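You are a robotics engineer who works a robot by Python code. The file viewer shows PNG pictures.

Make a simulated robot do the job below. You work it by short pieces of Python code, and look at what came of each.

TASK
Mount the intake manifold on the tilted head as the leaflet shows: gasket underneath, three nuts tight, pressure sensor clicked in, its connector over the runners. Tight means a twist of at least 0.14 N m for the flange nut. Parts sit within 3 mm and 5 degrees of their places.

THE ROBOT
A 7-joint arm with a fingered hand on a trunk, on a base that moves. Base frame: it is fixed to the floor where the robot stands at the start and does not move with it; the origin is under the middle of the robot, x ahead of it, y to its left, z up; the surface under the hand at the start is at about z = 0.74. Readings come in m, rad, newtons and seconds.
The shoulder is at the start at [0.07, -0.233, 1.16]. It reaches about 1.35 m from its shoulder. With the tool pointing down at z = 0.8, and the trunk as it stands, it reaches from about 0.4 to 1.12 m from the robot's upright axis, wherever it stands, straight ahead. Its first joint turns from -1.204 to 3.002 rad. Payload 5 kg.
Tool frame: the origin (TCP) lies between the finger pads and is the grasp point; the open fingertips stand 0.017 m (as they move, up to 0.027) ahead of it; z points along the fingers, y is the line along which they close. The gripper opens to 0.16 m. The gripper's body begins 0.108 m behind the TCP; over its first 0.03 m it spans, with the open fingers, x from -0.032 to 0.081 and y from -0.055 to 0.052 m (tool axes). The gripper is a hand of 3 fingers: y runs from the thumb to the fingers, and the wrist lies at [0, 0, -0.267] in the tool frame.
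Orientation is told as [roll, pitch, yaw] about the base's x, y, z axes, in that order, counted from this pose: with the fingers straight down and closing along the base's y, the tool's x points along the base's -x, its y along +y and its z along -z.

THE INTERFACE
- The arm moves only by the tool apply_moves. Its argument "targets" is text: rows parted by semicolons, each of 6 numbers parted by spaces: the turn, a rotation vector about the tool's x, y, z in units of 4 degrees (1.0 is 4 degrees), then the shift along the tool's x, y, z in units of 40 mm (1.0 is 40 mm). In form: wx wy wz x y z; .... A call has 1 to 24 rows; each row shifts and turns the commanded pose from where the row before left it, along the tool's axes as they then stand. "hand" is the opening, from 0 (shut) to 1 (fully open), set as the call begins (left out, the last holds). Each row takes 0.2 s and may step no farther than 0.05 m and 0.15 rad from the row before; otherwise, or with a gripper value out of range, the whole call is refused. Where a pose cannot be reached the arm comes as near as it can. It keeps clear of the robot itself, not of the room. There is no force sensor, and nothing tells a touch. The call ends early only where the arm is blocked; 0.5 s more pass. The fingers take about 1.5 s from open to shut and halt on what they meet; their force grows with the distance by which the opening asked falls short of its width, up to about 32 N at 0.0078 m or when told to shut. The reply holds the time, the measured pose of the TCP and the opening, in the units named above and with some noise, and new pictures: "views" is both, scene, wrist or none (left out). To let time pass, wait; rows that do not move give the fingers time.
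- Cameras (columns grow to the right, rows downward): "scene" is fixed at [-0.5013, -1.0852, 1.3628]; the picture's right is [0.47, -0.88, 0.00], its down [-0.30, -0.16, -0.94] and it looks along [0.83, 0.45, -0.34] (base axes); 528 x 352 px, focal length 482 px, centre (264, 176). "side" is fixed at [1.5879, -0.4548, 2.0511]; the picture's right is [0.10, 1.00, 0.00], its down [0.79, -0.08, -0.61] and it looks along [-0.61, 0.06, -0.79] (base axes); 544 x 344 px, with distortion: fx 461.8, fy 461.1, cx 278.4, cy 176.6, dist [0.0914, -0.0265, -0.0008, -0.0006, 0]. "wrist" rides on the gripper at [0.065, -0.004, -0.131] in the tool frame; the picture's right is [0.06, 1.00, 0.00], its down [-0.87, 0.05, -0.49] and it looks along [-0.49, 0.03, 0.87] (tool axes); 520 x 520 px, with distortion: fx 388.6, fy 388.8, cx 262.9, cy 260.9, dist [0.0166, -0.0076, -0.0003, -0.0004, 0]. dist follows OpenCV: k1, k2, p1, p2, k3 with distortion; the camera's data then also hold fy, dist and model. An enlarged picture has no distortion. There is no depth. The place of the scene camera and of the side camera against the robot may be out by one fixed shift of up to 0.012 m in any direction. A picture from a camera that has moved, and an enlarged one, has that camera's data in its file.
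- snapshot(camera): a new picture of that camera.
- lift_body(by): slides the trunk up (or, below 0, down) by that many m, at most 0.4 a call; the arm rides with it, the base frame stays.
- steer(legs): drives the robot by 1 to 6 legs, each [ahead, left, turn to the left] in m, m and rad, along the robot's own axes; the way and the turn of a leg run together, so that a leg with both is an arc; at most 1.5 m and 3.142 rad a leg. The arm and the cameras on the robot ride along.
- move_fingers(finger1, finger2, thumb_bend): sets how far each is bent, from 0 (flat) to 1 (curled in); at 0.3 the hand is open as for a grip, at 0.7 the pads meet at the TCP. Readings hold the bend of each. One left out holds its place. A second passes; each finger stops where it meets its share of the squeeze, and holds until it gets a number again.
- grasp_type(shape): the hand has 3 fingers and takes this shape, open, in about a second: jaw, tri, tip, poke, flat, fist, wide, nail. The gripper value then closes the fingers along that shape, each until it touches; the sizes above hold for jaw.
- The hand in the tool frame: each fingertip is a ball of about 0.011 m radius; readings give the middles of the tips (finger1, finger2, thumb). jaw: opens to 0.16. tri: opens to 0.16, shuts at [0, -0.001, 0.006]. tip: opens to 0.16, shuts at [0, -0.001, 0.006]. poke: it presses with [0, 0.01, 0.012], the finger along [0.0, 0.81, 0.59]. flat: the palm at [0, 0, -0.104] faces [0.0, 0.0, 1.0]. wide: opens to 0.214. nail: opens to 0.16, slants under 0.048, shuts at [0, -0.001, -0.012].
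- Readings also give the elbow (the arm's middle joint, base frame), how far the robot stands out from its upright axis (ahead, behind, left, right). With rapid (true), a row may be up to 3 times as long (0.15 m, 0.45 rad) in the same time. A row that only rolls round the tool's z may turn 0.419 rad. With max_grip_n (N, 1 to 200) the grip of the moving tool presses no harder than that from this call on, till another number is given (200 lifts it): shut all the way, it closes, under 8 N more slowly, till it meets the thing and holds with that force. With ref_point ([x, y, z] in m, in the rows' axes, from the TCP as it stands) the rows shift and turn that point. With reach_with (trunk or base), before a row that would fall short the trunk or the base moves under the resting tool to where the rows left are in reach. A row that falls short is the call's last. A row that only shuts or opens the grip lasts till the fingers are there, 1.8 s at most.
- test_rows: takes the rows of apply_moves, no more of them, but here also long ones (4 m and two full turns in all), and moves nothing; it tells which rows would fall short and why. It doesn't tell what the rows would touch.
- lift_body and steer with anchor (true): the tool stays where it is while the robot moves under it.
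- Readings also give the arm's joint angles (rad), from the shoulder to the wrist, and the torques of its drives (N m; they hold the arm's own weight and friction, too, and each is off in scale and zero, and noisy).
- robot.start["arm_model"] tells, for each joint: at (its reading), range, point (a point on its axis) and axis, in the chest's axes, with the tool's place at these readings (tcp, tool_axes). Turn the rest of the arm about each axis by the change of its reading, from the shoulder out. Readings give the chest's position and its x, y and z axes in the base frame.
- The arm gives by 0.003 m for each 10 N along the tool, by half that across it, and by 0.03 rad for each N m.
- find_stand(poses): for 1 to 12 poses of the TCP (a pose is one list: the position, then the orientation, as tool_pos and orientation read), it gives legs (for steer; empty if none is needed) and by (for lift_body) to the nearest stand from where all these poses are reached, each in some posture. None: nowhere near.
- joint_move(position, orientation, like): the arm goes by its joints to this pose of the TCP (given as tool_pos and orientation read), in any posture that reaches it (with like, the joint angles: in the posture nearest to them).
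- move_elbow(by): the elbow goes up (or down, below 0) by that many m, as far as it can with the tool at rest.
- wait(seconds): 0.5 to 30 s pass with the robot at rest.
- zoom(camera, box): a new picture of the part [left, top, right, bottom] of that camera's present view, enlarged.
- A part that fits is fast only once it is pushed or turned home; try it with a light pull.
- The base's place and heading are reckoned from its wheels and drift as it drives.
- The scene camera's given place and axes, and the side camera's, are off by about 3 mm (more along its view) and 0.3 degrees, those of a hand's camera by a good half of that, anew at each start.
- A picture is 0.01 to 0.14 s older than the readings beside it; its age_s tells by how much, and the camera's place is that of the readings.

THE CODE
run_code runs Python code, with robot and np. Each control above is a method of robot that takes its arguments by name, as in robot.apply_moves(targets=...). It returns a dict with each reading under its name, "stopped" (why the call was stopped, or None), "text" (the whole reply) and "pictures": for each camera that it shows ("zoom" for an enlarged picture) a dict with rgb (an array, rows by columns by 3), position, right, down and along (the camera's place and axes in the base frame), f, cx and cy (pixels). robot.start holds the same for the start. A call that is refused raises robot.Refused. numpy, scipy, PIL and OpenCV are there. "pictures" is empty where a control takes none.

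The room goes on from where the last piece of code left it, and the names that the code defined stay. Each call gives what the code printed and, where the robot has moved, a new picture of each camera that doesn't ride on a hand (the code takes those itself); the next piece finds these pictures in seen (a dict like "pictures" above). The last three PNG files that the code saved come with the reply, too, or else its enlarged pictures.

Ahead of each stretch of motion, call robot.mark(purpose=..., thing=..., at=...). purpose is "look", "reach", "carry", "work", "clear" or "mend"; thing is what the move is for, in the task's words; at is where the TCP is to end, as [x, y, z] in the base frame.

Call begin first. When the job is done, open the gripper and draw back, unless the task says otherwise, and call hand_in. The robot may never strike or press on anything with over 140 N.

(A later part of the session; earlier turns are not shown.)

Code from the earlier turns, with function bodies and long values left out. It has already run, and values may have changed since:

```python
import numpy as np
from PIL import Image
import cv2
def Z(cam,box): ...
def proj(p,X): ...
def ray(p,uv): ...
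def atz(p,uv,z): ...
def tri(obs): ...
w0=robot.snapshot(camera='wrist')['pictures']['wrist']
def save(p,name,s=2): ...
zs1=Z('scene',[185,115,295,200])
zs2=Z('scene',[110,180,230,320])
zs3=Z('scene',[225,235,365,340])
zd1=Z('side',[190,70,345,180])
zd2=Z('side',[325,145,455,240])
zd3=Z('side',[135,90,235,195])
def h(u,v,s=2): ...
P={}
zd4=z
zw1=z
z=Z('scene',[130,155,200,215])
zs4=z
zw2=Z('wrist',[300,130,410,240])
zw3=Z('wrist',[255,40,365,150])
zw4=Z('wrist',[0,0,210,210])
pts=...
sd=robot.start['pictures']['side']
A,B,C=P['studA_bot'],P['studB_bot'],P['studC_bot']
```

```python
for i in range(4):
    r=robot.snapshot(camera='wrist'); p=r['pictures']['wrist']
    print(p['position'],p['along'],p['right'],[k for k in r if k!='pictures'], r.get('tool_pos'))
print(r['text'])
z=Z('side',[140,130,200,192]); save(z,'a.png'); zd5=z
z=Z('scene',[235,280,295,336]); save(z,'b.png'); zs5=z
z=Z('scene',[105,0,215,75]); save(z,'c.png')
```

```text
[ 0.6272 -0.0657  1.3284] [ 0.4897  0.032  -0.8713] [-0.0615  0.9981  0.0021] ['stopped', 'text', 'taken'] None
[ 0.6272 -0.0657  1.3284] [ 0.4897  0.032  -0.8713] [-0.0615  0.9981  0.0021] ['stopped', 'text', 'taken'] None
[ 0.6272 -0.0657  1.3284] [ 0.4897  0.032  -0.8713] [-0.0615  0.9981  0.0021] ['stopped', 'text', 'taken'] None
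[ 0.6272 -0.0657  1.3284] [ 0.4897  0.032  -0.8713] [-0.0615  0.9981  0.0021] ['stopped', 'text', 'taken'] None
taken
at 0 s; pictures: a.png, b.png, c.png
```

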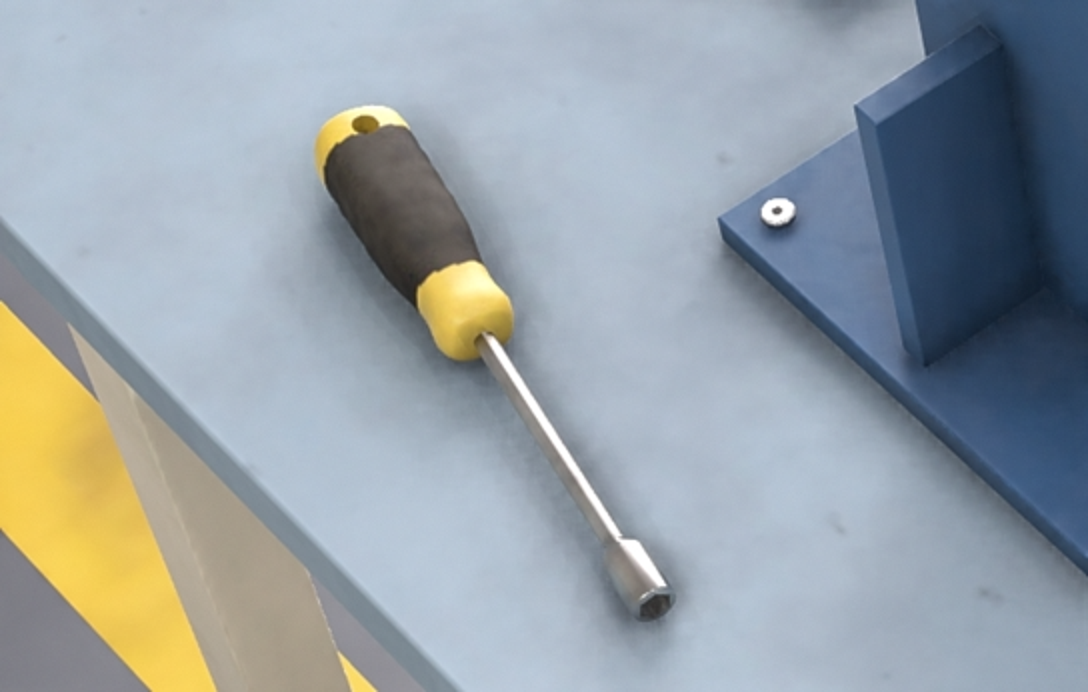

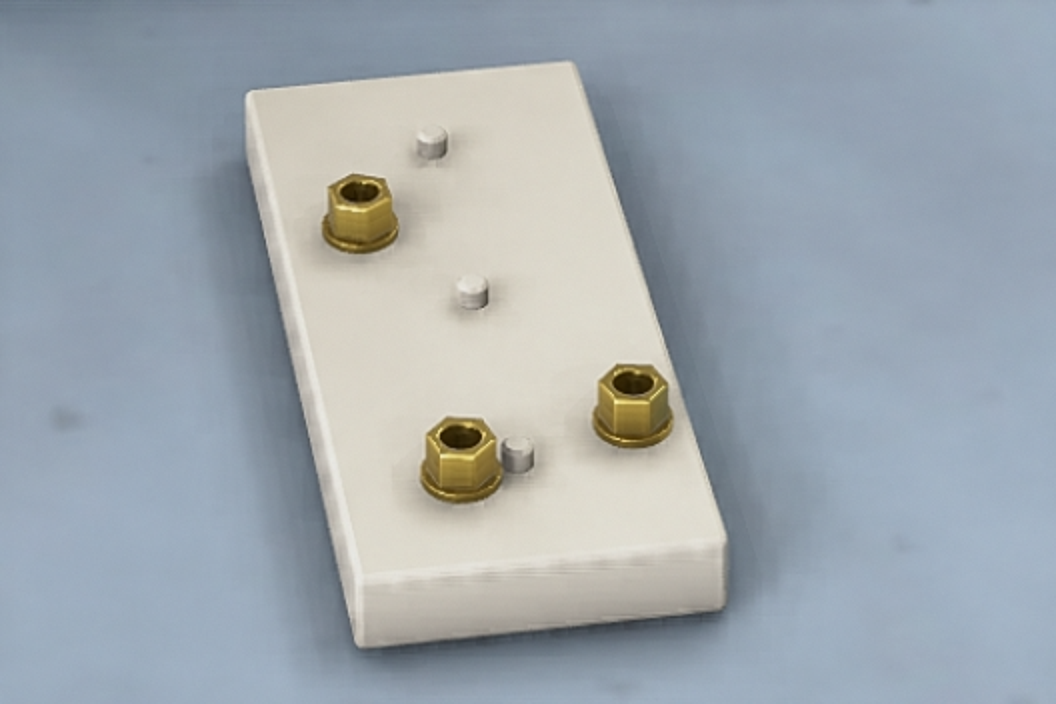

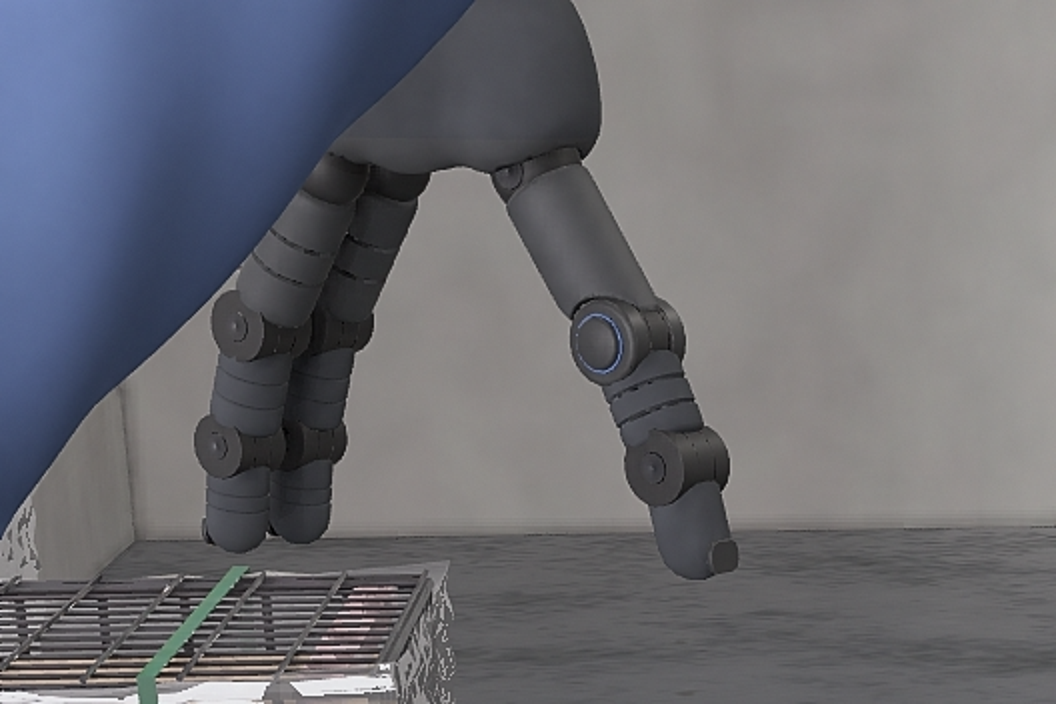

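```python
zs6=Z('scene',[215,148,285,195]); save(zs6,'a.png')
zd6=Z('side',[198,78,288,135]); save(zd6,'b.png')
zd7=Z('side',[258,118,348,175]); save(zd7,'c.png')
```

```text
at 0 s; pictures: a.png, b.png, c.png
```

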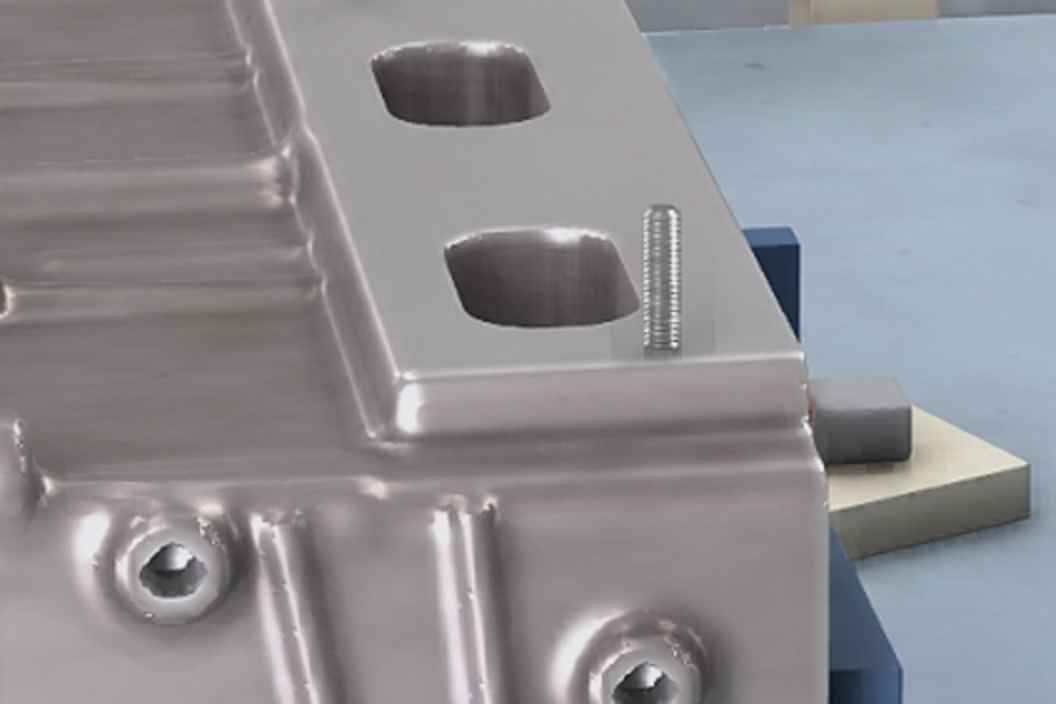

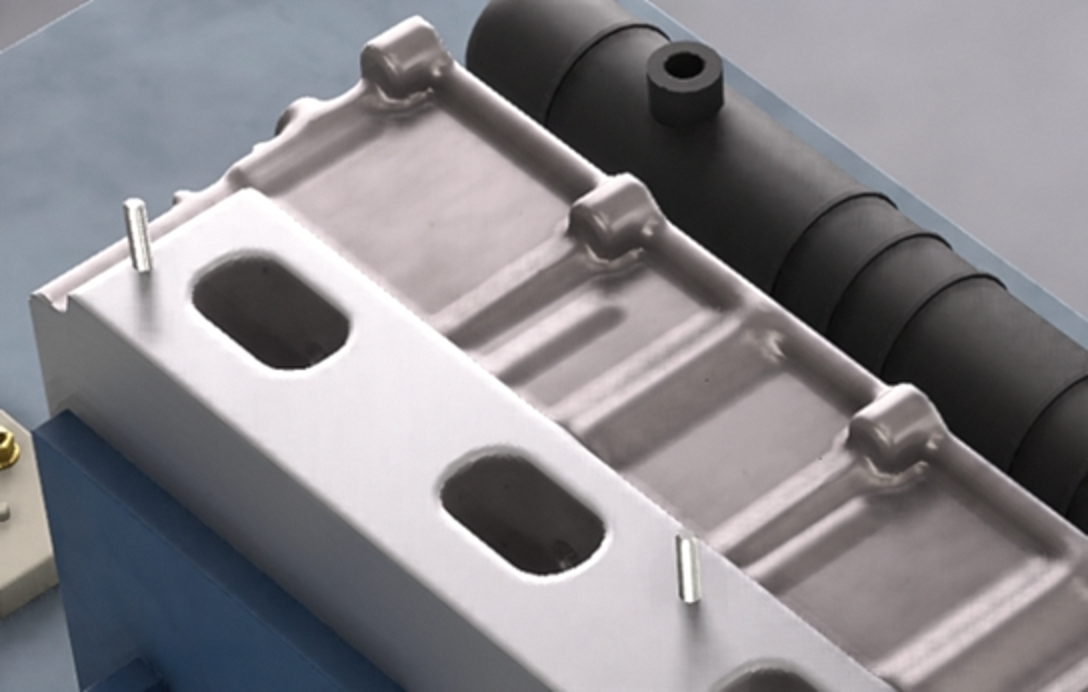

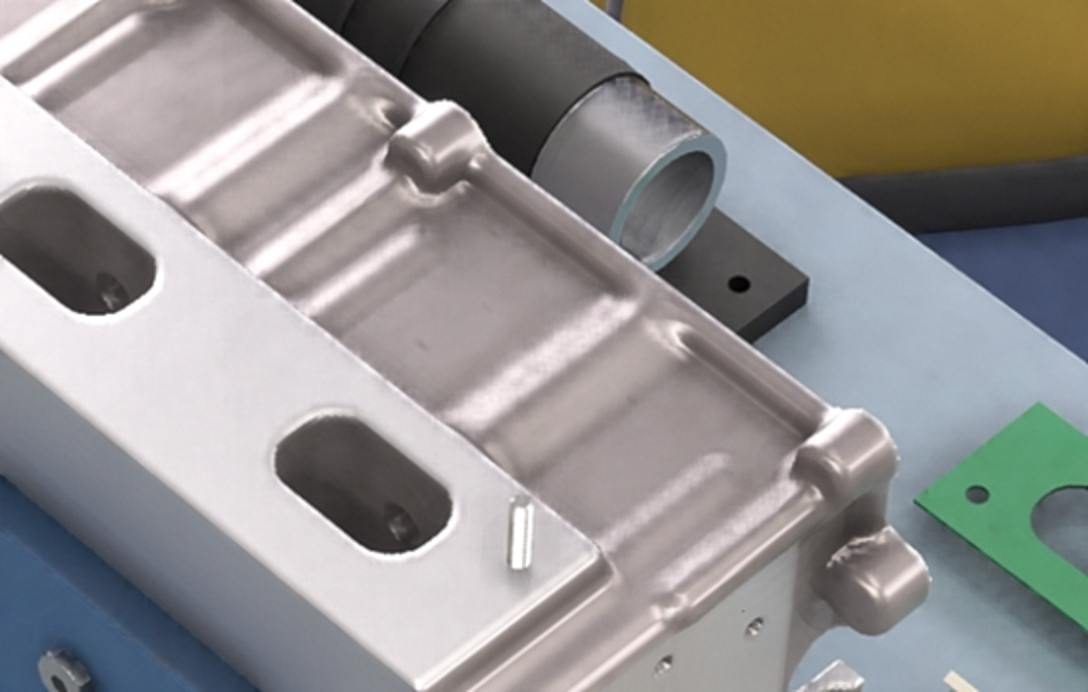

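```python
from scipy.spatial.transform import Rotation as Ro, Slerp
from scipy.optimize import least_squares
from scipy.interpolate import CubicSpline, PchipInterpolator
R0=np.diag([-1.,1,-1])
def rpy2R(o): return Ro.from_euler('xyz',o).as_matrix()@R0
def R2rpy(R): return Ro.from_matrix(R@R0.T).as_euler('xyz')
def Rz(a): return Ro.from_rotvec([0,0,a]).as_matrix()
def Rax(ax,a): ax=np.asarray(ax,float); return Ro.from_rotvec(ax/np.linalg.norm(ax)*a).as_matrix()
D=np.radians
TH=D(37.2); U=np.array([np.cos(TH),np.sin(TH),0]); V=np.array([-np.sin(TH),np.cos(TH),0]); W=np.array([0,0,1.])
O=P['studB_bot']*[1,1,0]
def uvz(X): X=np.asarray(X); return np.array([(X-O)@U,(X-O)@V,X[...,2]]).T
def xyz(u,v,z): return O+u*U+v*V+z*W
for nm,p,uv in [('padCf',zs6,(400,376)),('padCb',zs6,(802,351)),('padCf',zd6,(245,188)),('padCb',zd6,(68,296)),('padAf',zd7,(598,545)),('padAb',zd7,(417,685))]:
    print(nm,uvz(atz(p,h(*uv),0.9851)))
for k in P: print(k,uvz(P[k]))
for nm,p,uv in [('mCf',zs2,(294,655)),('mCb',zs2,(448,644)),('mC',zs2,(400,627)),('mAf',zs2,(381,211)),('mAf',zd7,(808,278)),('mA',zd7,(738,284))]:
    print(nm,uvz(atz(p,h(*uv),0.752)))
print(tri([(zs2,h(381,211)),(zd7,h(808,278))]))
print('drv tip',tri([(zs3,h(777,57)),(zd5,h(655,603))]))
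print('drv neck',tri([(zs3,h(812,195)),(zd5,h(484,341))]))
AM=robot.start['arm_model']
q0=np.array(AM['at']); RNG=np.array(AM['range']); PT=np.array(AM['point']); AX=np.array(AM['axis']); AX/=np.linalg.norm(AX,axis=1)[:,None]
def fk(q,chest=None):
    R=np.eye(3);t=np.zeros(3);pts=[]
    for i in range(7):
        pts.append(R@PT[i]+t)
        Ri=Ro.from_rotvec(AX[i]*(q[i]-q0[i])).as_matrix()
        t=R@(PT[i]-Ri@PT[i])+t; R=R@Ri
    p=R@np.array(AM['tcp'])+t; Rt=R@np.array(AM['tool_axes']).T
    if chest is None: chest=last
    Cp=np.array(chest['chest position']);CR=np.array(chest['chest axes']).T
    return Cp+CR@p,CR@Rt,[Cp+CR@x for x in pts]
last=robot.start
p,R,pp=fk(last['joint angles']);print(p,R2rpy(R),np.array(pp))
```

```text
padCf [-0.2041  0.0157  0.9851]
padCb [-0.2023 -0.0476  0.9851]
padCf [-0.2026  0.0122  0.9851]
padCb [-0.2015 -0.0502  0.9851]
padAf [0.2146 0.0189 0.9851]
padAb [ 0.2158 -0.044   0.9851]
studA_top [ 0.2064 -0.      1.0073]
studA_bot [0.2061 0.0001 0.9853]
studB_top [-0.0002  0.0002  1.0071]
studB_bot [0.     0.     0.9851]
studC_top [-0.1972 -0.0269  1.0077]
studC_bot [-0.1972 -0.0268  0.9852]
boss [-0.2542  0.2138  0.8793]
nut1 [-0.3699  0.0146  0.7639]
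nut2 [-0.4399  0.0077  0.7639]
nut3 [-0.4301 -0.0225  0.7636]
bolt [-0.247  -0.1081  0.7572]
drvhole [-0.3582 -0.1917  0.7729]
traycorner [-0.4617 -0.0318  0.7553]
traycorner2 [-0.3233 -0.0294  0.7555]
gA [0.5572 0.2784 0.7624]
gB [0.3519 0.2788 0.7625]
gcornA_front [0.5701 0.2953 0.7622]
gcornA_back [0.5705 0.24   0.7624]
gcornC_front [0.144  0.2946 0.7607]
sensblk1 [ 0.3187 -0.1398  0.7594]
sensblk2 [ 0.3434 -0.1939  0.759 ]
sensblk3 [ 0.3977 -0.1689  0.7592]
boltA [0.2606 0.098  0.7638]
leafTopR [0.3106 0.0351 1.0111]
mCf [-0.3649  0.2858  0.752 ]
mCb [-0.367   0.2229  0.752 ]
mC [-0.3516  0.2437  0.752 ]
mAf [0.0673 0.2856 0.752 ]
mAf [0.0566 0.2856 0.752 ]
mA [0.0435 0.2678 0.752 ]
(array([ 0.4469, -0.1673,  0.7556]), [array([0.7, 0.3]), array([ 0.9, -0.7])])
drv tip (array([ 0.5947, -0.701 ,  0.7514]), [array([0.6, 0. ]), array([ 0.6, -0.1])])
drv neck (array([ 0.4881, -0.7564,  0.759 ]), [array([3. , 0.3]), array([ 3.1, -0.9])])
[ 0.6872 -0.0559  1.2013] [-0.0028 -0.0039  0.0005] [[ 0.0703 -0.1457  1.1597]
 [ 0.0703 -0.2337  1.1597]
 [ 0.1746 -0.2984  1.2752]
 [ 0.4366 -0.4167  1.546 ]
 [ 0.6252 -0.035   1.537 ]
 [ 0.6862 -0.0552  1.468 ]
 [ 0.6864 -0.0553  1.413 ]]
at 0 s; pictures: none, as the robot has not moved
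```

```python
LOG=[]
def meas(r=None):
    r=r or last
    return np.array(r['tool_pos']),rpy2R(r['orientation'])
cmd_p,cmd_R=meas()
def rows_from(poses,p,R):
    rows=[]
    for pn,Rn in poses:
        w=Ro.from_matrix(R.T@Rn).as_rotvec(); s=R.T@(pn-p)
        rows.append(np.r_[w/D(4),s/0.04]); p,R=pn,Rn
    return rows
def fmt(rows): return '; '.join(' '.join('%.5f'%x for x in r) for r in rows)
def path(vias,p0=None,R0_=None,vmax=0.044,wmax=0.135,n=None,ramp=3,nmin=2):
    """smooth path through vias [(p,R)], eased at both ends"""
    ps=[cmd_p if p0 is None else p0]+[np.asarray(v[0],float) for v in vias]
    Rs=[cmd_R if R0_ is None else R0_]+[v[1] for v in vias]
    seg=[max(np.linalg.norm(ps[i+1]-ps[i])/vmax,Ro.from_matrix(Rs[i].T@Rs[i+1]).magnitude()/wmax,1e-3) for i in range(len(vias))]
    t=np.r_[0,np.cumsum(seg)]
    fp=PchipInterpolator(t,np.array([uvz(p) for p in ps]))
    sl=Slerp(t,Ro.from_matrix(np.array(Rs)))
    tt=np.linspace(0,t[-1],600)
    Pd=np.array([xyz(*a) for a in fp(tt)]); Rd=sl(tt)
    ds=np.maximum(np.linalg.norm(np.diff(Pd,axis=0),axis=1)/vmax,(Rd[:-1].inv()*Rd[1:]).magnitude()/wmax)+1e-9
    s=np.r_[0,np.cumsum(ds)]
    def prof(n): 
        k=np.arange(n); return np.minimum(1,np.minimum((k+0.7)/ramp,(n-1-k+0.5)/ramp))
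    if n is None:
        n=nmin
        while prof(n).sum()<s[-1]: n+=1
    c=np.cumsum(prof(n)); c=c/c[-1]*s[-1]
    ts=np.clip(np.interp(c,s,tt),0,t[-1])
    return [(xyz(*fp(x)),sl(x).as_matrix()) for x in ts]
def status(r=None):
    r=r or last; p,R=meas(r)
    print('t',r['clock'],'stopped',r['stopped'],'uvz',uvz(p),'rpy',np.round(np.degrees(R2rpy(R)),2),'w',r['width'],'| err mm',np.round((uvz(p)-uvz(cmd_p))*1e3,2),'deg',np.round(np.degrees(Ro.from_matrix(R@cmd_R.T).as_rotvec()),2))
    print('   q',r['joint angles'],'elbow',r['elbow'],'trunk',r['trunk travel left (down, up)'])
    print('   tips',r['fingertips'],'tau',r['joint torques'])
def run(poses,quiet=False,**kw):
    global last,cmd_p,cmd_R
    for i in range(0,len(poses),24):
        ch=poses[i:i+24]
        r=robot.apply_moves(targets=fmt(rows_from(ch,cmd_p,cmd_R)),**kw)
        last=r; LOG.append({k:v for k,v in r.items() if k!='pictures'}); cmd_p,cmd_R=ch[-1]
        if r['stopped']: print(r['text']); break
    if not quiet: status()
    return last
def test(poses):
    r=robot.test_rows(targets=fmt(rows_from(poses,cmd_p,cmd_R))); print(r['text'])
def Rdown(yaw): return Rz(yaw)@R0
Rg=Rdown(TH)
gB=np.array([0.6837,0.004,0.7625])
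pg=gB+0.012*U-0.0112*V
pre=pg.copy(); pre[2]=0.85
ps=path([(pre+[0,0,0.12],Rg),(pre,Rg)])
print(len(ps)); test(ps)
robot.mark(purpose='reach',thing='gasket',at=[float(x) for x in pg])
run(ps,hand=0.53)
print(last['text'])
w1=robot.snapshot(camera='wrist')['pictures']['wrist']; save(w1,'w.png')
```

```text
11
every row is in reach
fingertips at the last pose, as now bent (base frame): [[0.632, 0.065, 0.844], [0.656, 0.083, 0.844], [0.754, -0.071, 0.846]]
t 3.5 stopped None uvz [0.3618 0.2673 0.8515] rpy [ 0.06  0.06 37.24] w 0.0837 | err mm [-0.94  1.3   1.5 ] deg [0.01 0.08 0.04]
   q [2.079, 0.279, -2.143, 1.909, -1.019, 0.321, 0.93] elbow [0.5561, -0.3576, 1.4108] trunk [-0.55, 0.39]
   tips [[0.014, 0.0515, 0.0066], [-0.015, 0.0519, 0.0056], [0.0004, -0.0543, 0.005]] tau [47.54, -0.68, 16.3, -6.23, 0.18, -0.26, 0.02]
clock: 3.5
tool_pos: [0.6985, 0.0028, 0.8515]
orientation: [0.001, 0.001, 0.65]
width: 0.0837
shape: jaw
bend: [0.49, 0.49, 0.49]
fingertips: [[0.014, 0.0515, 0.0066], [-0.015, 0.0519, 0.0056], [0.0004, -0.0543, 0.005]]
joint angles: [2.079, 0.279, -2.143, 1.909, -1.019, 0.321, 0.93]
joint torques: [47.54, -0.68, 16.3, -6.23, 0.18, -0.26, 0.02]
elbow: [0.5561, -0.3576, 1.4108]
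joints allow a turn about the tool's z of: [2.094, -4.014]
trunk travel left (down, up): [-0.55, 0.39]
robot x, y, heading: [0.0024, -0.0021, 0.004]
stands out: [0.766, 0.28, 0.28, 0.449]
chest position: [0.0071, -0.0024, 1.1597]
chest axes: [[1.0, 0.0, -0.0047], [0.0, 1.0, 0.0024], [0.0047, -0.0024, 1.0]]
at 3 s; pictures: scene, side, w.png
```

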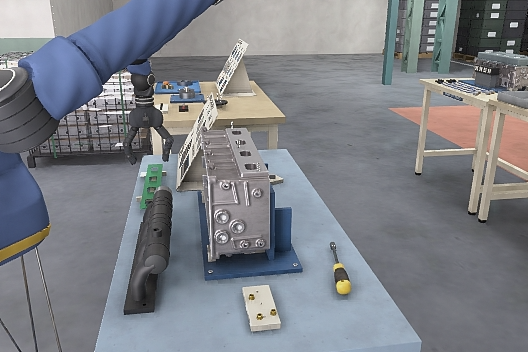

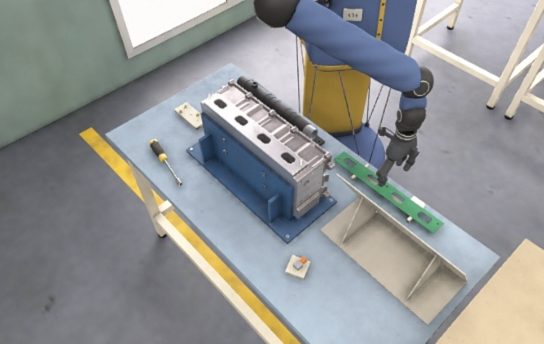

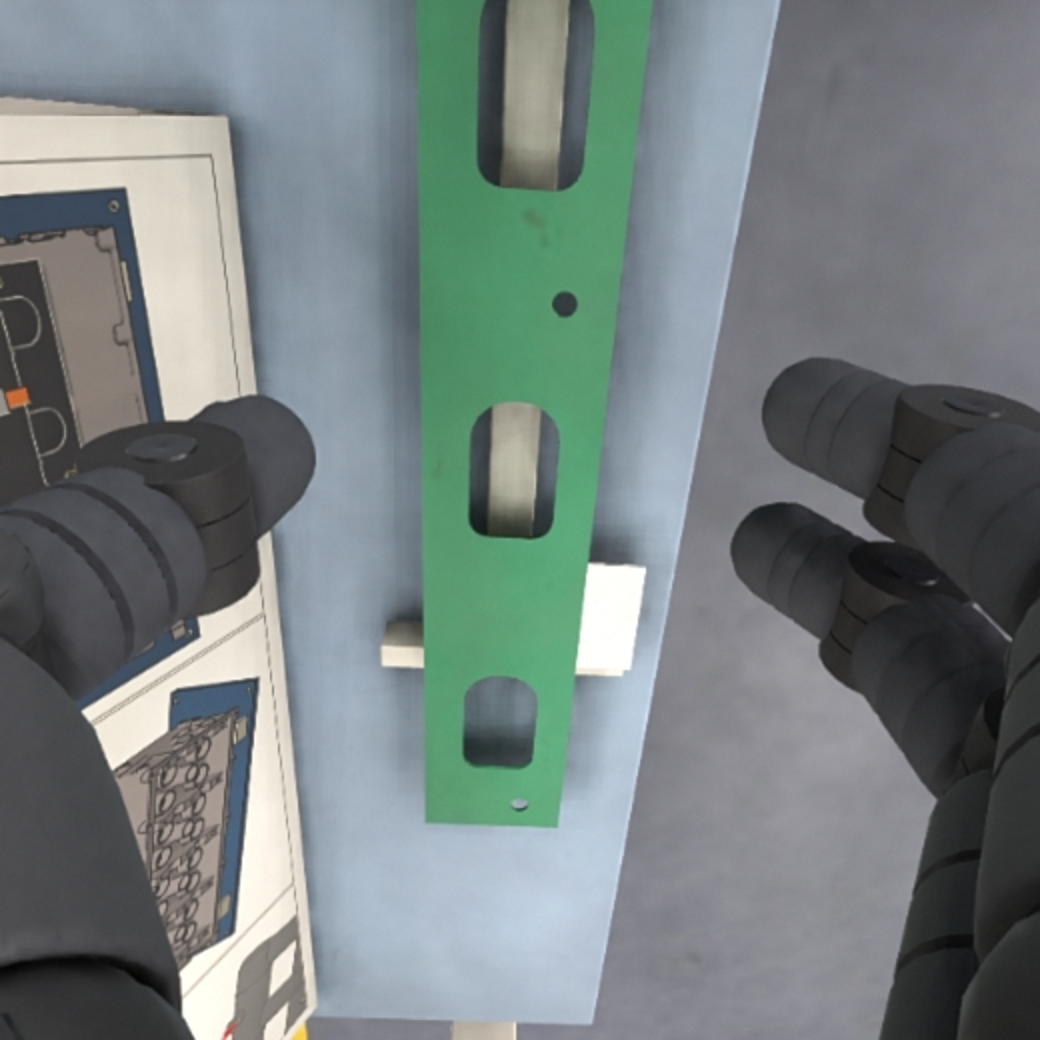

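```python
def Zc(cam,X,half,ref=None):
    """zoom centred on a 3D point or pixel"""
    ref=ref or robot.snapshot(camera=cam)['pictures'][cam]
    uv=proj(ref,X) if len(X)==3 else np.array(X,float)
    H_,W_=ref['rgb'].shape[:2]; hx=half*W_/H_; hy=half
    cx=np.clip(uv[0],hx,W_-hx); cy=np.clip(uv[1],hy,H_-hy)
    return Z(cam,[float(cx-hx),float(cy-hy),float(cx+hx),float(cy+hy)])
def holefit(z,uv):
    im=z['rgb'].astype(int); g=(im[...,1]-(im[...,0]+im[...,2])/2)
    m=(cv2.GaussianBlur(g.astype(np.float32),(0,0),1)<np.percentile(g,80)*0.5).astype(np.uint8)
    n,lab,st,cen=cv2.connectedComponentsWithStats(m)
    i=min([i for i in range(1,n) if st[i,4]>30],key=lambda i:np.linalg.norm(cen[i]-uv))
    return cen[i],st[i]
OBS={}
def add(k,p,uv): OBS.setdefault(k,[]).append((p,np.array(uv,float)))
zB=Zc('wrist',(282,152),43); c,s=holefit(zB,proj(zB,gB)); print(c,s); add('gB',zB,c)
zA=Zc('wrist',(259,402),43); c,s=holefit(zA,proj(zA,P['gA'])); print(c,s); add('gA',zA,c)
c,s=holefit(zw3,h(513,514)); add('gB',zw3,c); c,s=holefit(zw2,h(709,782)); add('gA',zw2,c)
for k in ('gA','gB'):
    X,e=tri(OBS[k]); print(k,uvz(X),e, uvz(atz(*OBS[k][0],0.7625)),uvz(atz(*OBS[k][1],0.7625)))
p,R=meas()
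print('mount',R.T@(w1['position']-p),R.T@w1['right'],R.T@w1['down'],R.T@w1['along'])
ps_,Rs_=meas(robot.start);print('mount',Rs_.T@(w0['position']-ps_),Rs_.T@w0['right'],Rs_.T@w0['down'],Rs_.T@w0['along'])
def draw_tips(z,r=None,s=2):
    r=r or last; p,R=meas(r); im=cv2.resize(z['rgb'],None,fx=s,fy=s,interpolation=cv2.INTER_CUBIC)
    for t in r['fingertips']:
        c=p+R@np.array(t); d=c-z['position']; L=np.linalg.norm(d); d/=L
        a=np.cross(d,[1,0,0.3]);a/=np.linalg.norm(a);b=np.cross(d,a)
        for th in np.linspace(0,2*np.pi,40):
            uv=(proj(z,c+0.011*(a*np.cos(th)+b*np.sin(th)))+0.5)*s-0.5
            cv2.circle(im,tuple(int(round(x)) for x in uv),1,(255,0,0),-1)
    return im
Image.fromarray(draw_tips(w1)).save('w.png')
z=Zc('scene',p,30); Image.fromarray(draw_tips(z)).save('a.png'); zs7=z
z=Zc('side',p,30); Image.fromarray(draw_tips(z)).save('b.png'); zd8=z
```

```text
[261.1526 259.0089] [ 223  221   77   77 4594]
[263.7072 259.6338] [ 238  245   51   31 1226]
gA [0.559  0.2747 0.7542] [array([-7.8, -0.2]), array([ 2.9, -2. ])] [0.5492 0.2752 0.7625] [0.5548 0.2733 0.7625]
gB [0.352  0.2756 0.7508] [array([-11.9,   3.8]), array([ 2.6, -3.7])] [0.3487 0.2759 0.7625] [0.3506 0.2741 0.7625]
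mount [ 0.0664 -0.0055 -0.1278] [ 0.0623  0.998  -0.0001] [-0.8672  0.0541 -0.4949] [-0.494   0.031   0.8689]
mount [ 0.0653 -0.0068 -0.1297] [0.0625 0.998  0.0009] [-0.8696  0.0548 -0.4906] [-0.4897  0.0299  0.8714]
at 3 s; pictures: w.png, a.png, b.png
```

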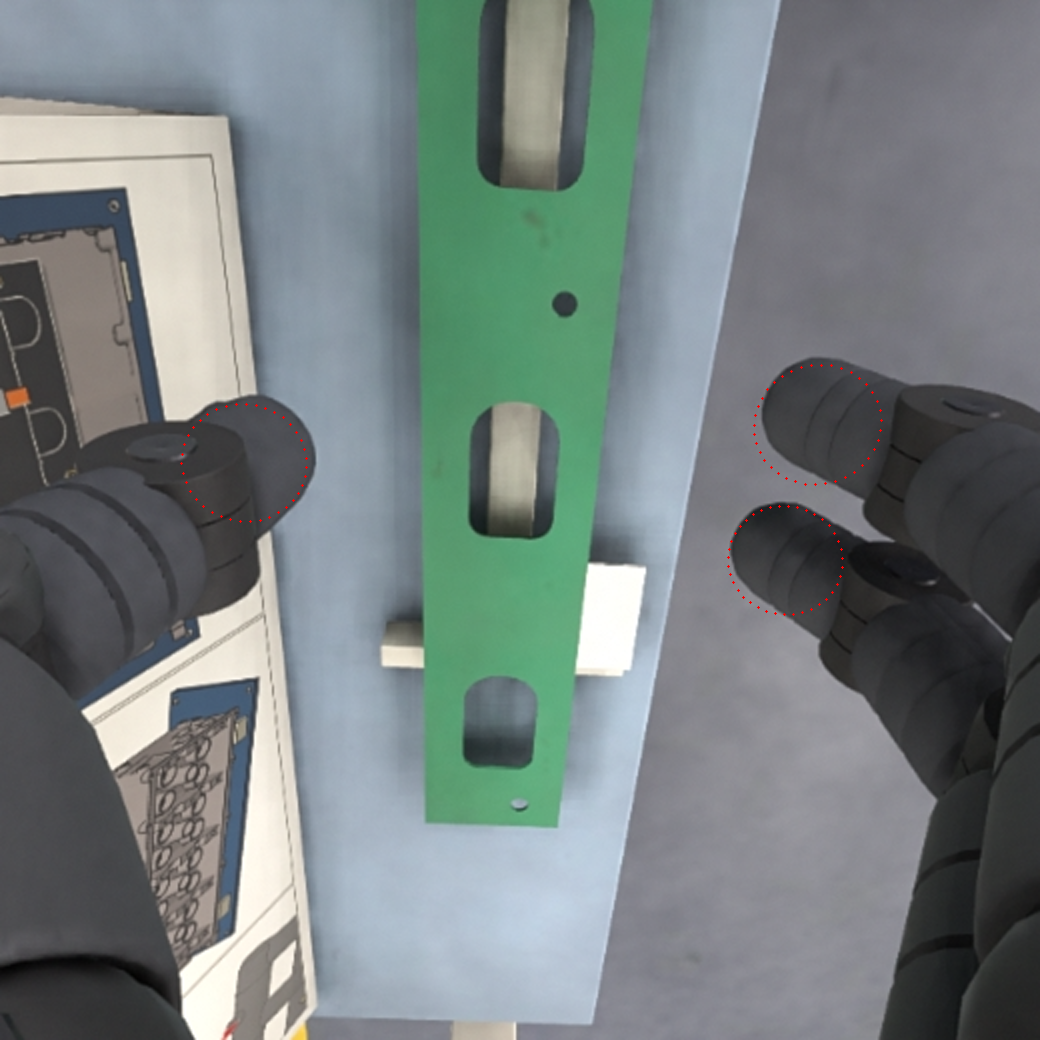

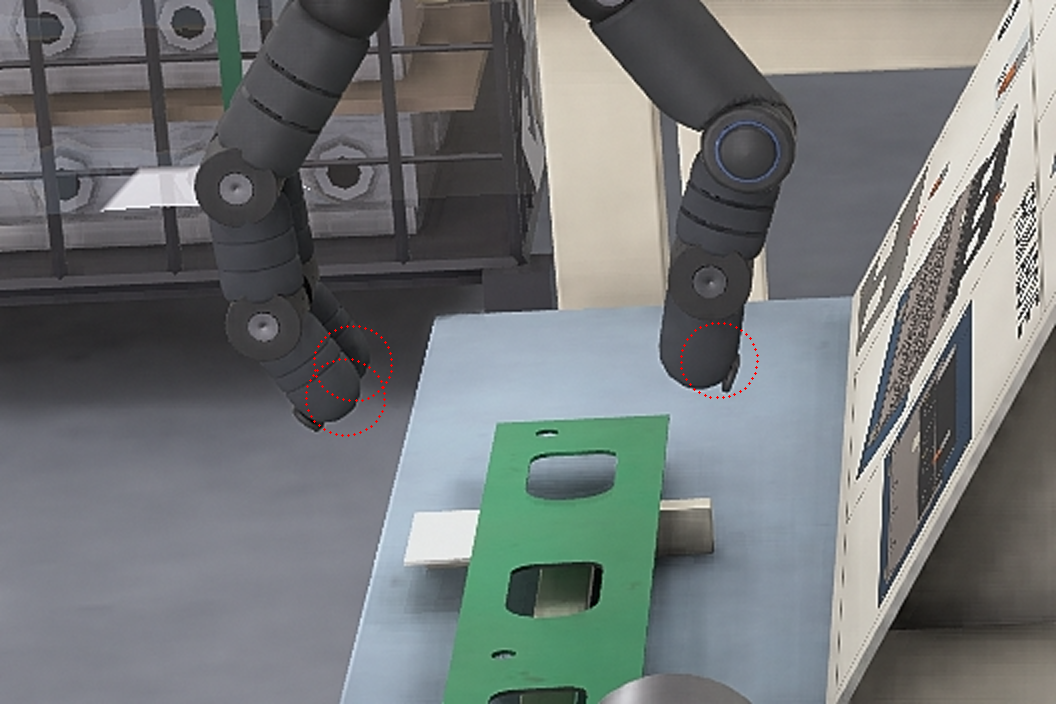

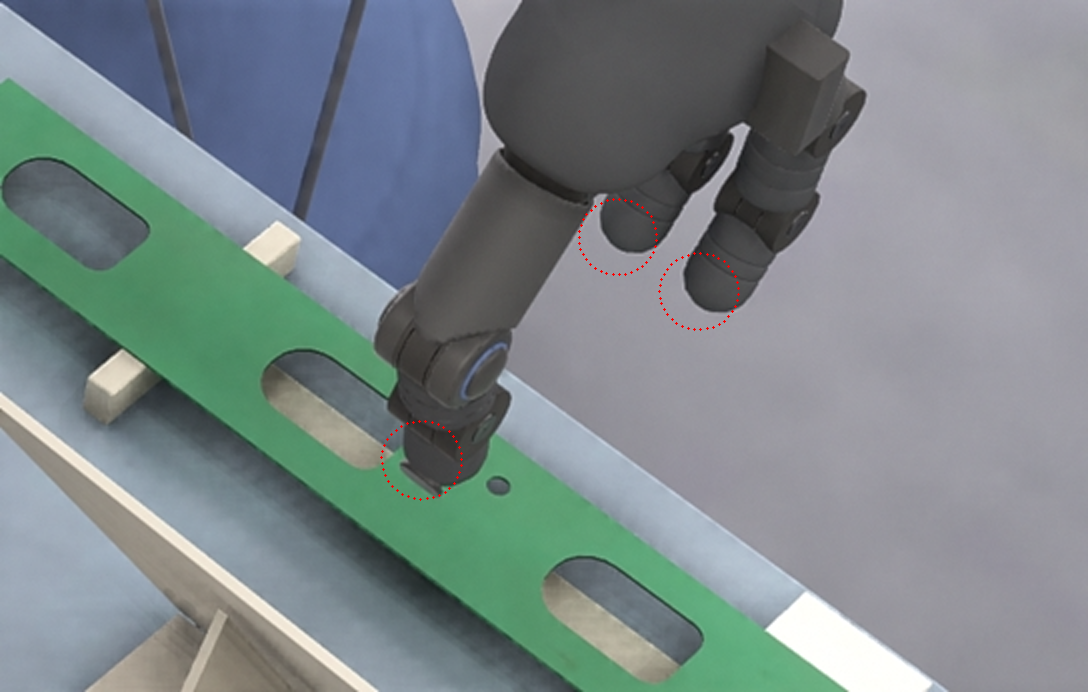

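```python
print(w1['position'],w1['along'],w1['right'])
for i in range(3):
    r=robot.wait(seconds=0.5); w=robot.snapshot(camera='wrist')['pictures']['wrist']
    p,R=meas(r)
    print(r['tool_pos'],r['orientation'],r['joint angles'],r['chest position'],'|',w['position'],w['along'],w['right'])
    print('     mount',R.T@(w['position']-p),R.T@w['right'],R.T@w['along'])
    z=Zc('wrist',(282,152),43); print('     hole',holefit(z,(260,260))[0])
last=r
```

```text
[ 0.6492 -0.0418  0.9794] [ 0.3733  0.3238 -0.8694] [-0.6536  0.7568  0.0012]
[0.6985, 0.0029, 0.8514] [0.001, 0.001, 0.65] [2.079, 0.279, -2.143, 1.909, -1.019, 0.321, 0.93] [0.0072, -0.0023, 1.1597] | [ 0.6492 -0.0418  0.9794] [ 0.3731  0.3234 -0.8696] [-0.6536  0.7568  0.0011]
     mount [ 0.0664 -0.0056 -0.1279] [ 0.0623  0.998  -0.    ] [-0.4936  0.0308  0.8691]
     hole [252.5884 259.1837]
[0.6985, 0.0029, 0.8514] [0.001, 0.001, 0.65] [2.079, 0.279, -2.143, 1.909, -1.019, 0.321, 0.93] [0.0072, -0.0023, 1.1597] | [ 0.6492 -0.0418  0.9794] [ 0.3731  0.3234 -0.8697] [-0.6535  0.7569  0.0011]
     mount [ 0.0664 -0.0056 -0.1279] [ 0.0622  0.998  -0.    ] [-0.4936  0.0308  0.8692]
     hole [252.546  259.3178]
[0.6985, 0.0029, 0.8514] [0.001, 0.001, 0.65] [2.079, 0.279, -2.143, 1.909, -1.019, 0.321, 0.93] [0.0072, -0.0023, 1.1597] | [ 0.6492 -0.0418  0.9794] [ 0.3731  0.3234 -0.8697] [-0.6535  0.7568  0.0011]
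     mount [ 0.0664 -0.0056 -0.1279] [ 0.0622  0.998  -0.    ] [-0.4936  0.0308  0.8692]
     hole [252.6654 259.1682]
at 5 s; pictures: scene, side, 063_zoom.png, 067_zoom.png, 071_zoom.png
```

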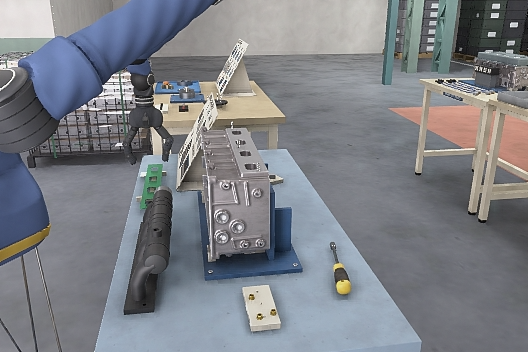

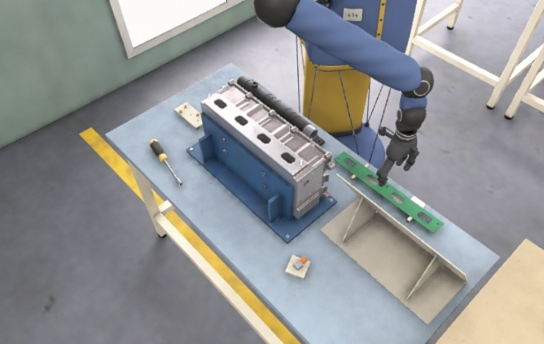

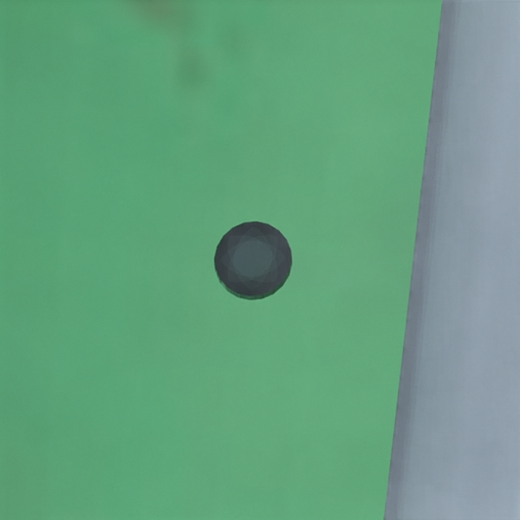

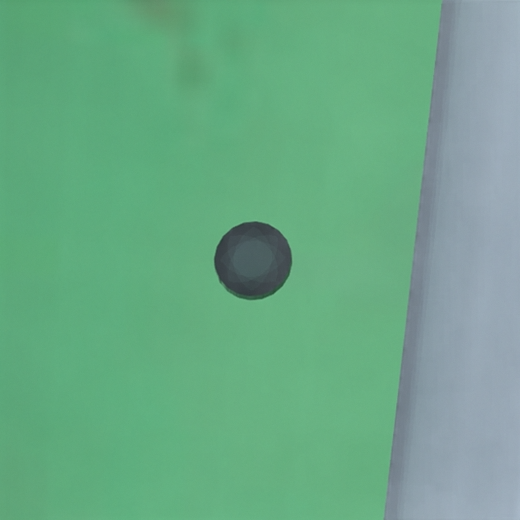

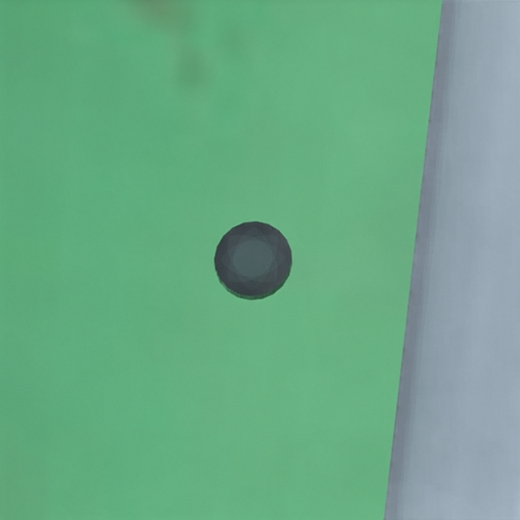

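```python
print(z['cx'],z['cy'],z['f'],zB['cx'],zB['cy'],zB['f'])
print(uvz(atz(z,(252.6,259.2),0.7625)),uvz(atz(zB,(261.15,259.0),0.7625)))
def camR(w): 
    M=np.array([w['right'],w['down'],w['along']]).T; u_,s_,vt=np.linalg.svd(M); return u_@vt
Mrot=Ro.from_matrix([Rs_.T@camR(w0),R.T@camR(w)]).mean().as_matrix(); Mpos=np.array([0.065,-0.004,-0.131])
def tcp_from_cam(w):
    Rt=camR(w)@Mrot.T; return w['position']-Rt@Mpos,Rt
for ww,rr in ((w0,robot.start),(w,last)):
    pc,Rc=tcp_from_cam(ww); pm,Rm=meas(rr); pf,Rf,_=fk(rr['joint angles'],rr)
    print('cam',uvz(pc),np.degrees(R2rpy(Rc)),'\nmeas',uvz(pm),np.degrees(R2rpy(Rm)),'\nfk',uvz(pf),np.degrees(R2rpy(Rf)))
print('cmd',uvz(cmd_p),np.degrees(R2rpy(cmd_R)))
w2=w
zB=Zc('wrist',(282,152),43); cB,s=holefit(zB,(260,260)); zA=Zc('wrist',(259,402),43); cA,s=holefit(zA,(260,260))
OBS['gB'][0]=(zB,cB);OBS['gA'][0]=(zA,cA)
for zz in (0.7625,0.758,0.754,0.75):
    a,b=uvz(atz(zA,cA,zz)),uvz(atz(zB,cB,zz)); print(zz,a,b,np.linalg.norm(a-b), '| first view',uvz(atz(*OBS['gA'][1],zz)),uvz(atz(*OBS['gB'][1],zz)))
z=Zc('scene',p,30); Image.fromarray(draw_tips(z)).save('a.png'); zs7=z
z=Zc('side',p,30); Image.fromarray(draw_tips(z)).save('b.png'); zd8=z
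Image.fromarray(draw_tips(w2)).save('w.png')
```

```text
144.4 917.5 2352.7 144.4 917.5 2352.7
[0.3487 0.2751 0.7625] [0.3487 0.2759 0.7625]
cam [0.3177 0.2201 1.1973] [ 0.1378  0.1274 -0.0502] 
meas [0.3199 0.222  1.1987] [ 0.1719  0.     -0.0573] 
fk [0.3173 0.2274 1.2013] [-0.1611 -0.2215  0.027 ]
cam [0.3607 0.2658 0.8485] [ 0.0914 -0.0701 37.2353] 
meas [0.3618 0.2674 0.8514] [ 0.0573  0.0573 37.2423] 
fk [0.3632 0.2711 0.8551] [-0.1536 -0.3079 37.241 ]
cmd [0.3627 0.266  0.85  ] [ 0.   0.  37.2]
0.7625 [0.5489 0.2743 0.7625] [0.3487 0.2751 0.7625] 0.2002268931574409 | first view [0.5548 0.2733 0.7625] [0.3506 0.2741 0.7625]
0.758 [0.5542 0.2746 0.758 ] [0.3498 0.2754 0.758 ] 0.20438097807771963 | first view [0.5571 0.2734 0.758 ] [0.3513 0.2742 0.758 ]
0.754 [0.5588 0.2748 0.754 ] [0.3508 0.2756 0.754 ] 0.2080734980068563 | first view [0.5592 0.2736 0.754 ] [0.3519 0.2743 0.754 ]
0.75 [0.5635 0.2751 0.75  ] [0.3517 0.2759 0.75  ] 0.21176601793599312 | first view [0.5612 0.2737 0.75  ] [0.3526 0.2745 0.75  ]
at 5 s; pictures: a.png, b.png, w.png
```

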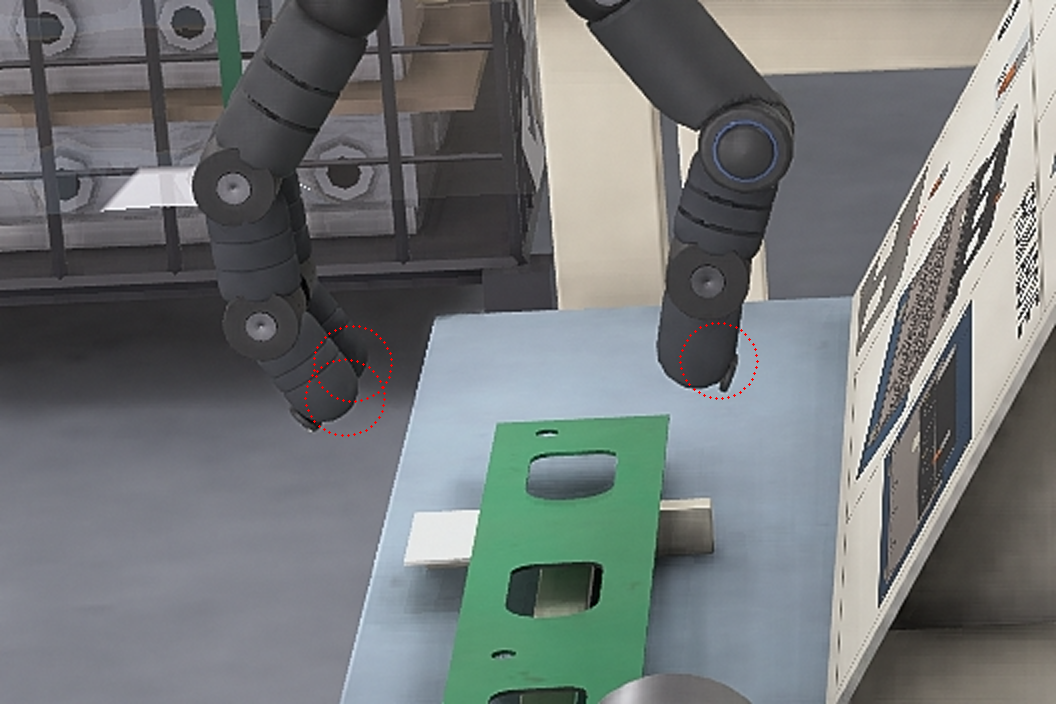

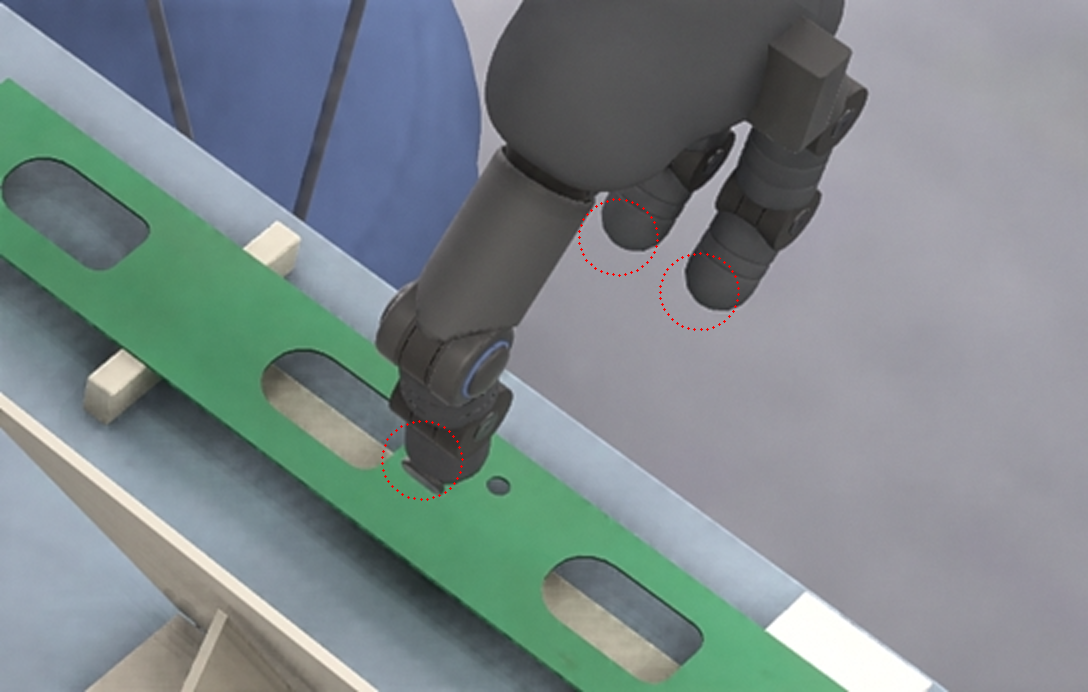

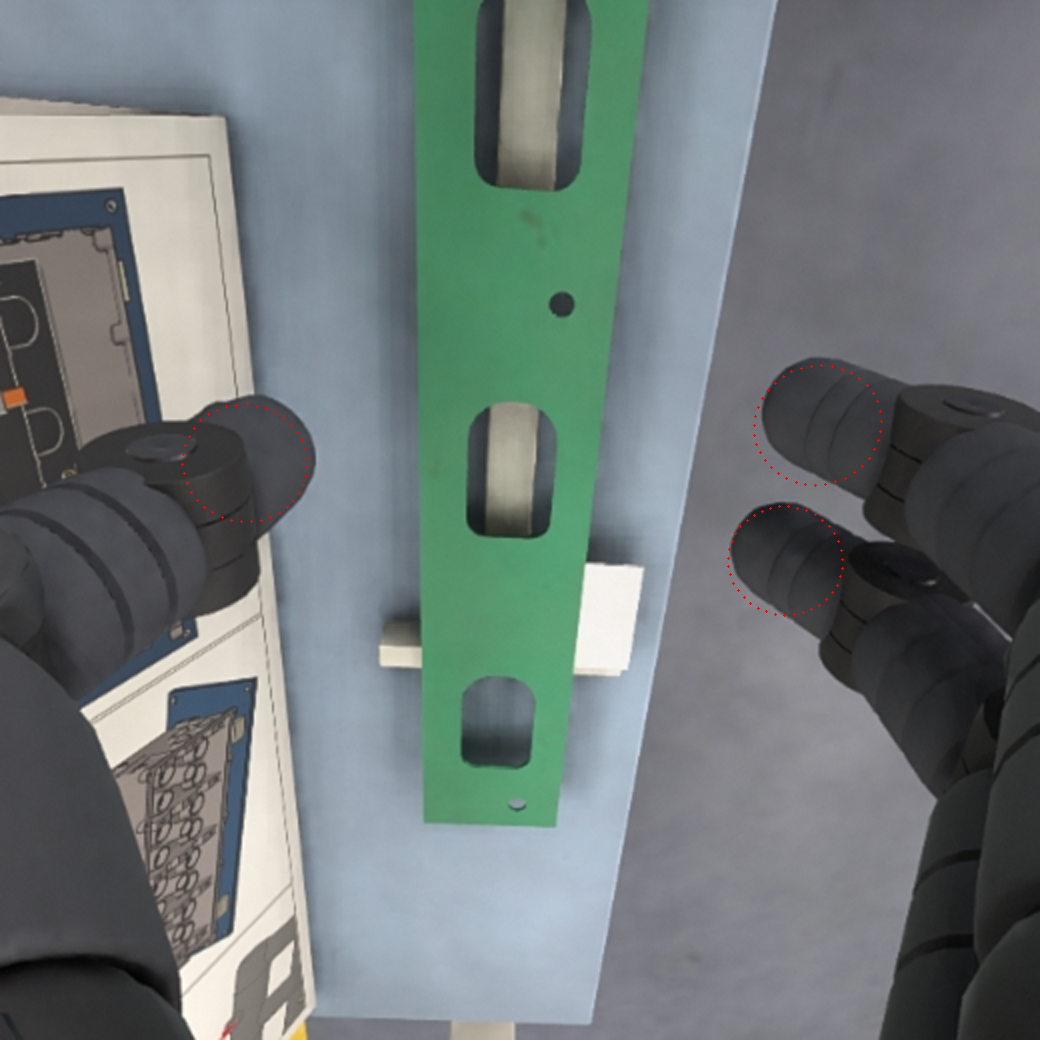

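```python
def settle(t=0.5):
    global last
    last=robot.wait(seconds=t); LOG.append({k:v for k,v in last.items() if k!='pictures'}); return last
def snap(c='wrist'): return robot.snapshot(camera=c)['pictures'][c]
def rel(du=0,dv=0,dz=0): return cmd_p+du*U+dv*V+dz*W
def hold(n=1,**kw): return run([(cmd_p,cmd_R)]*n,**kw)
tgt=rel(0,-0.0027,-0.089)
run(path([(tgt,Rdown(TH-D(0.2)))],vmax=0.03),hand=0.45)
settle()
w3=snap(); Image.fromarray(draw_tips(w3)).save('w.png')
p,R=meas()
z=Zc('scene',p,30); save(z,'a.png')
zB=Zc('wrist',gB*[1,1,0]+[0,0,0.757],43,w3); cB,s=holefit(zB,(260,260)); print(s)
zA=Zc('wrist',xyz(0.556,0.2746,0.757),43,w3); cA,s=holefit(zA,proj(zA,xyz(0.556,0.2746,0.757))); print(s)
add('gA',zA,cA);add('gB',zB,cB)
for zz in (0.76,0.758,0.756,0.754):
    a,b=uvz(atz(zA,cA,zz)),uvz(atz(zB,cB,zz)); print(zz,a,b,np.linalg.norm(a-b))
pc,Rc=tcp_from_cam(w3);print(uvz(pc),np.degrees(R2rpy(Rc)))
```

```text
t 6.4 stopped None uvz [0.361  0.2643 0.7621] rpy [ 0.06  0.11 37.18] w 0.0716 | err mm [-1.67  1.04  1.1 ] deg [-0.02  0.13  0.18]
   q [1.962, 0.26, -2.194, 1.885, -0.972, 0.206, 0.918] elbow [0.5869, -0.3485, 1.3502] trunk [-0.55, 0.39]
   tips [[0.0151, 0.0469, 0.0069], [-0.0147, 0.0466, 0.0058], [-0.0004, -0.0472, 0.0046]] tau [51.42, 0.95, 16.81, -2.48, 0.37, 0.01, -0.05]
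[ 182  209  117  103 9296]
[ 232  485   64   35 1563]
0.76 [0.5502 0.2749 0.76  ] [0.3495 0.2756 0.76  ] 0.20067725696366542
0.758 [0.5541 0.2751 0.758 ] [0.3504 0.2758 0.758 ] 0.20372706330049928
0.756 [0.558  0.2753 0.756 ] [0.3512 0.2761 0.756 ] 0.20677686963733308
0.754 [0.5618 0.2756 0.754 ] [0.352  0.2763 0.754 ] 0.20982667597416677
[0.3605 0.2634 0.7606] [ 0.0616  0.0277 37.1747]
at 7 s; pictures: scene, side, w.png, a.png
```

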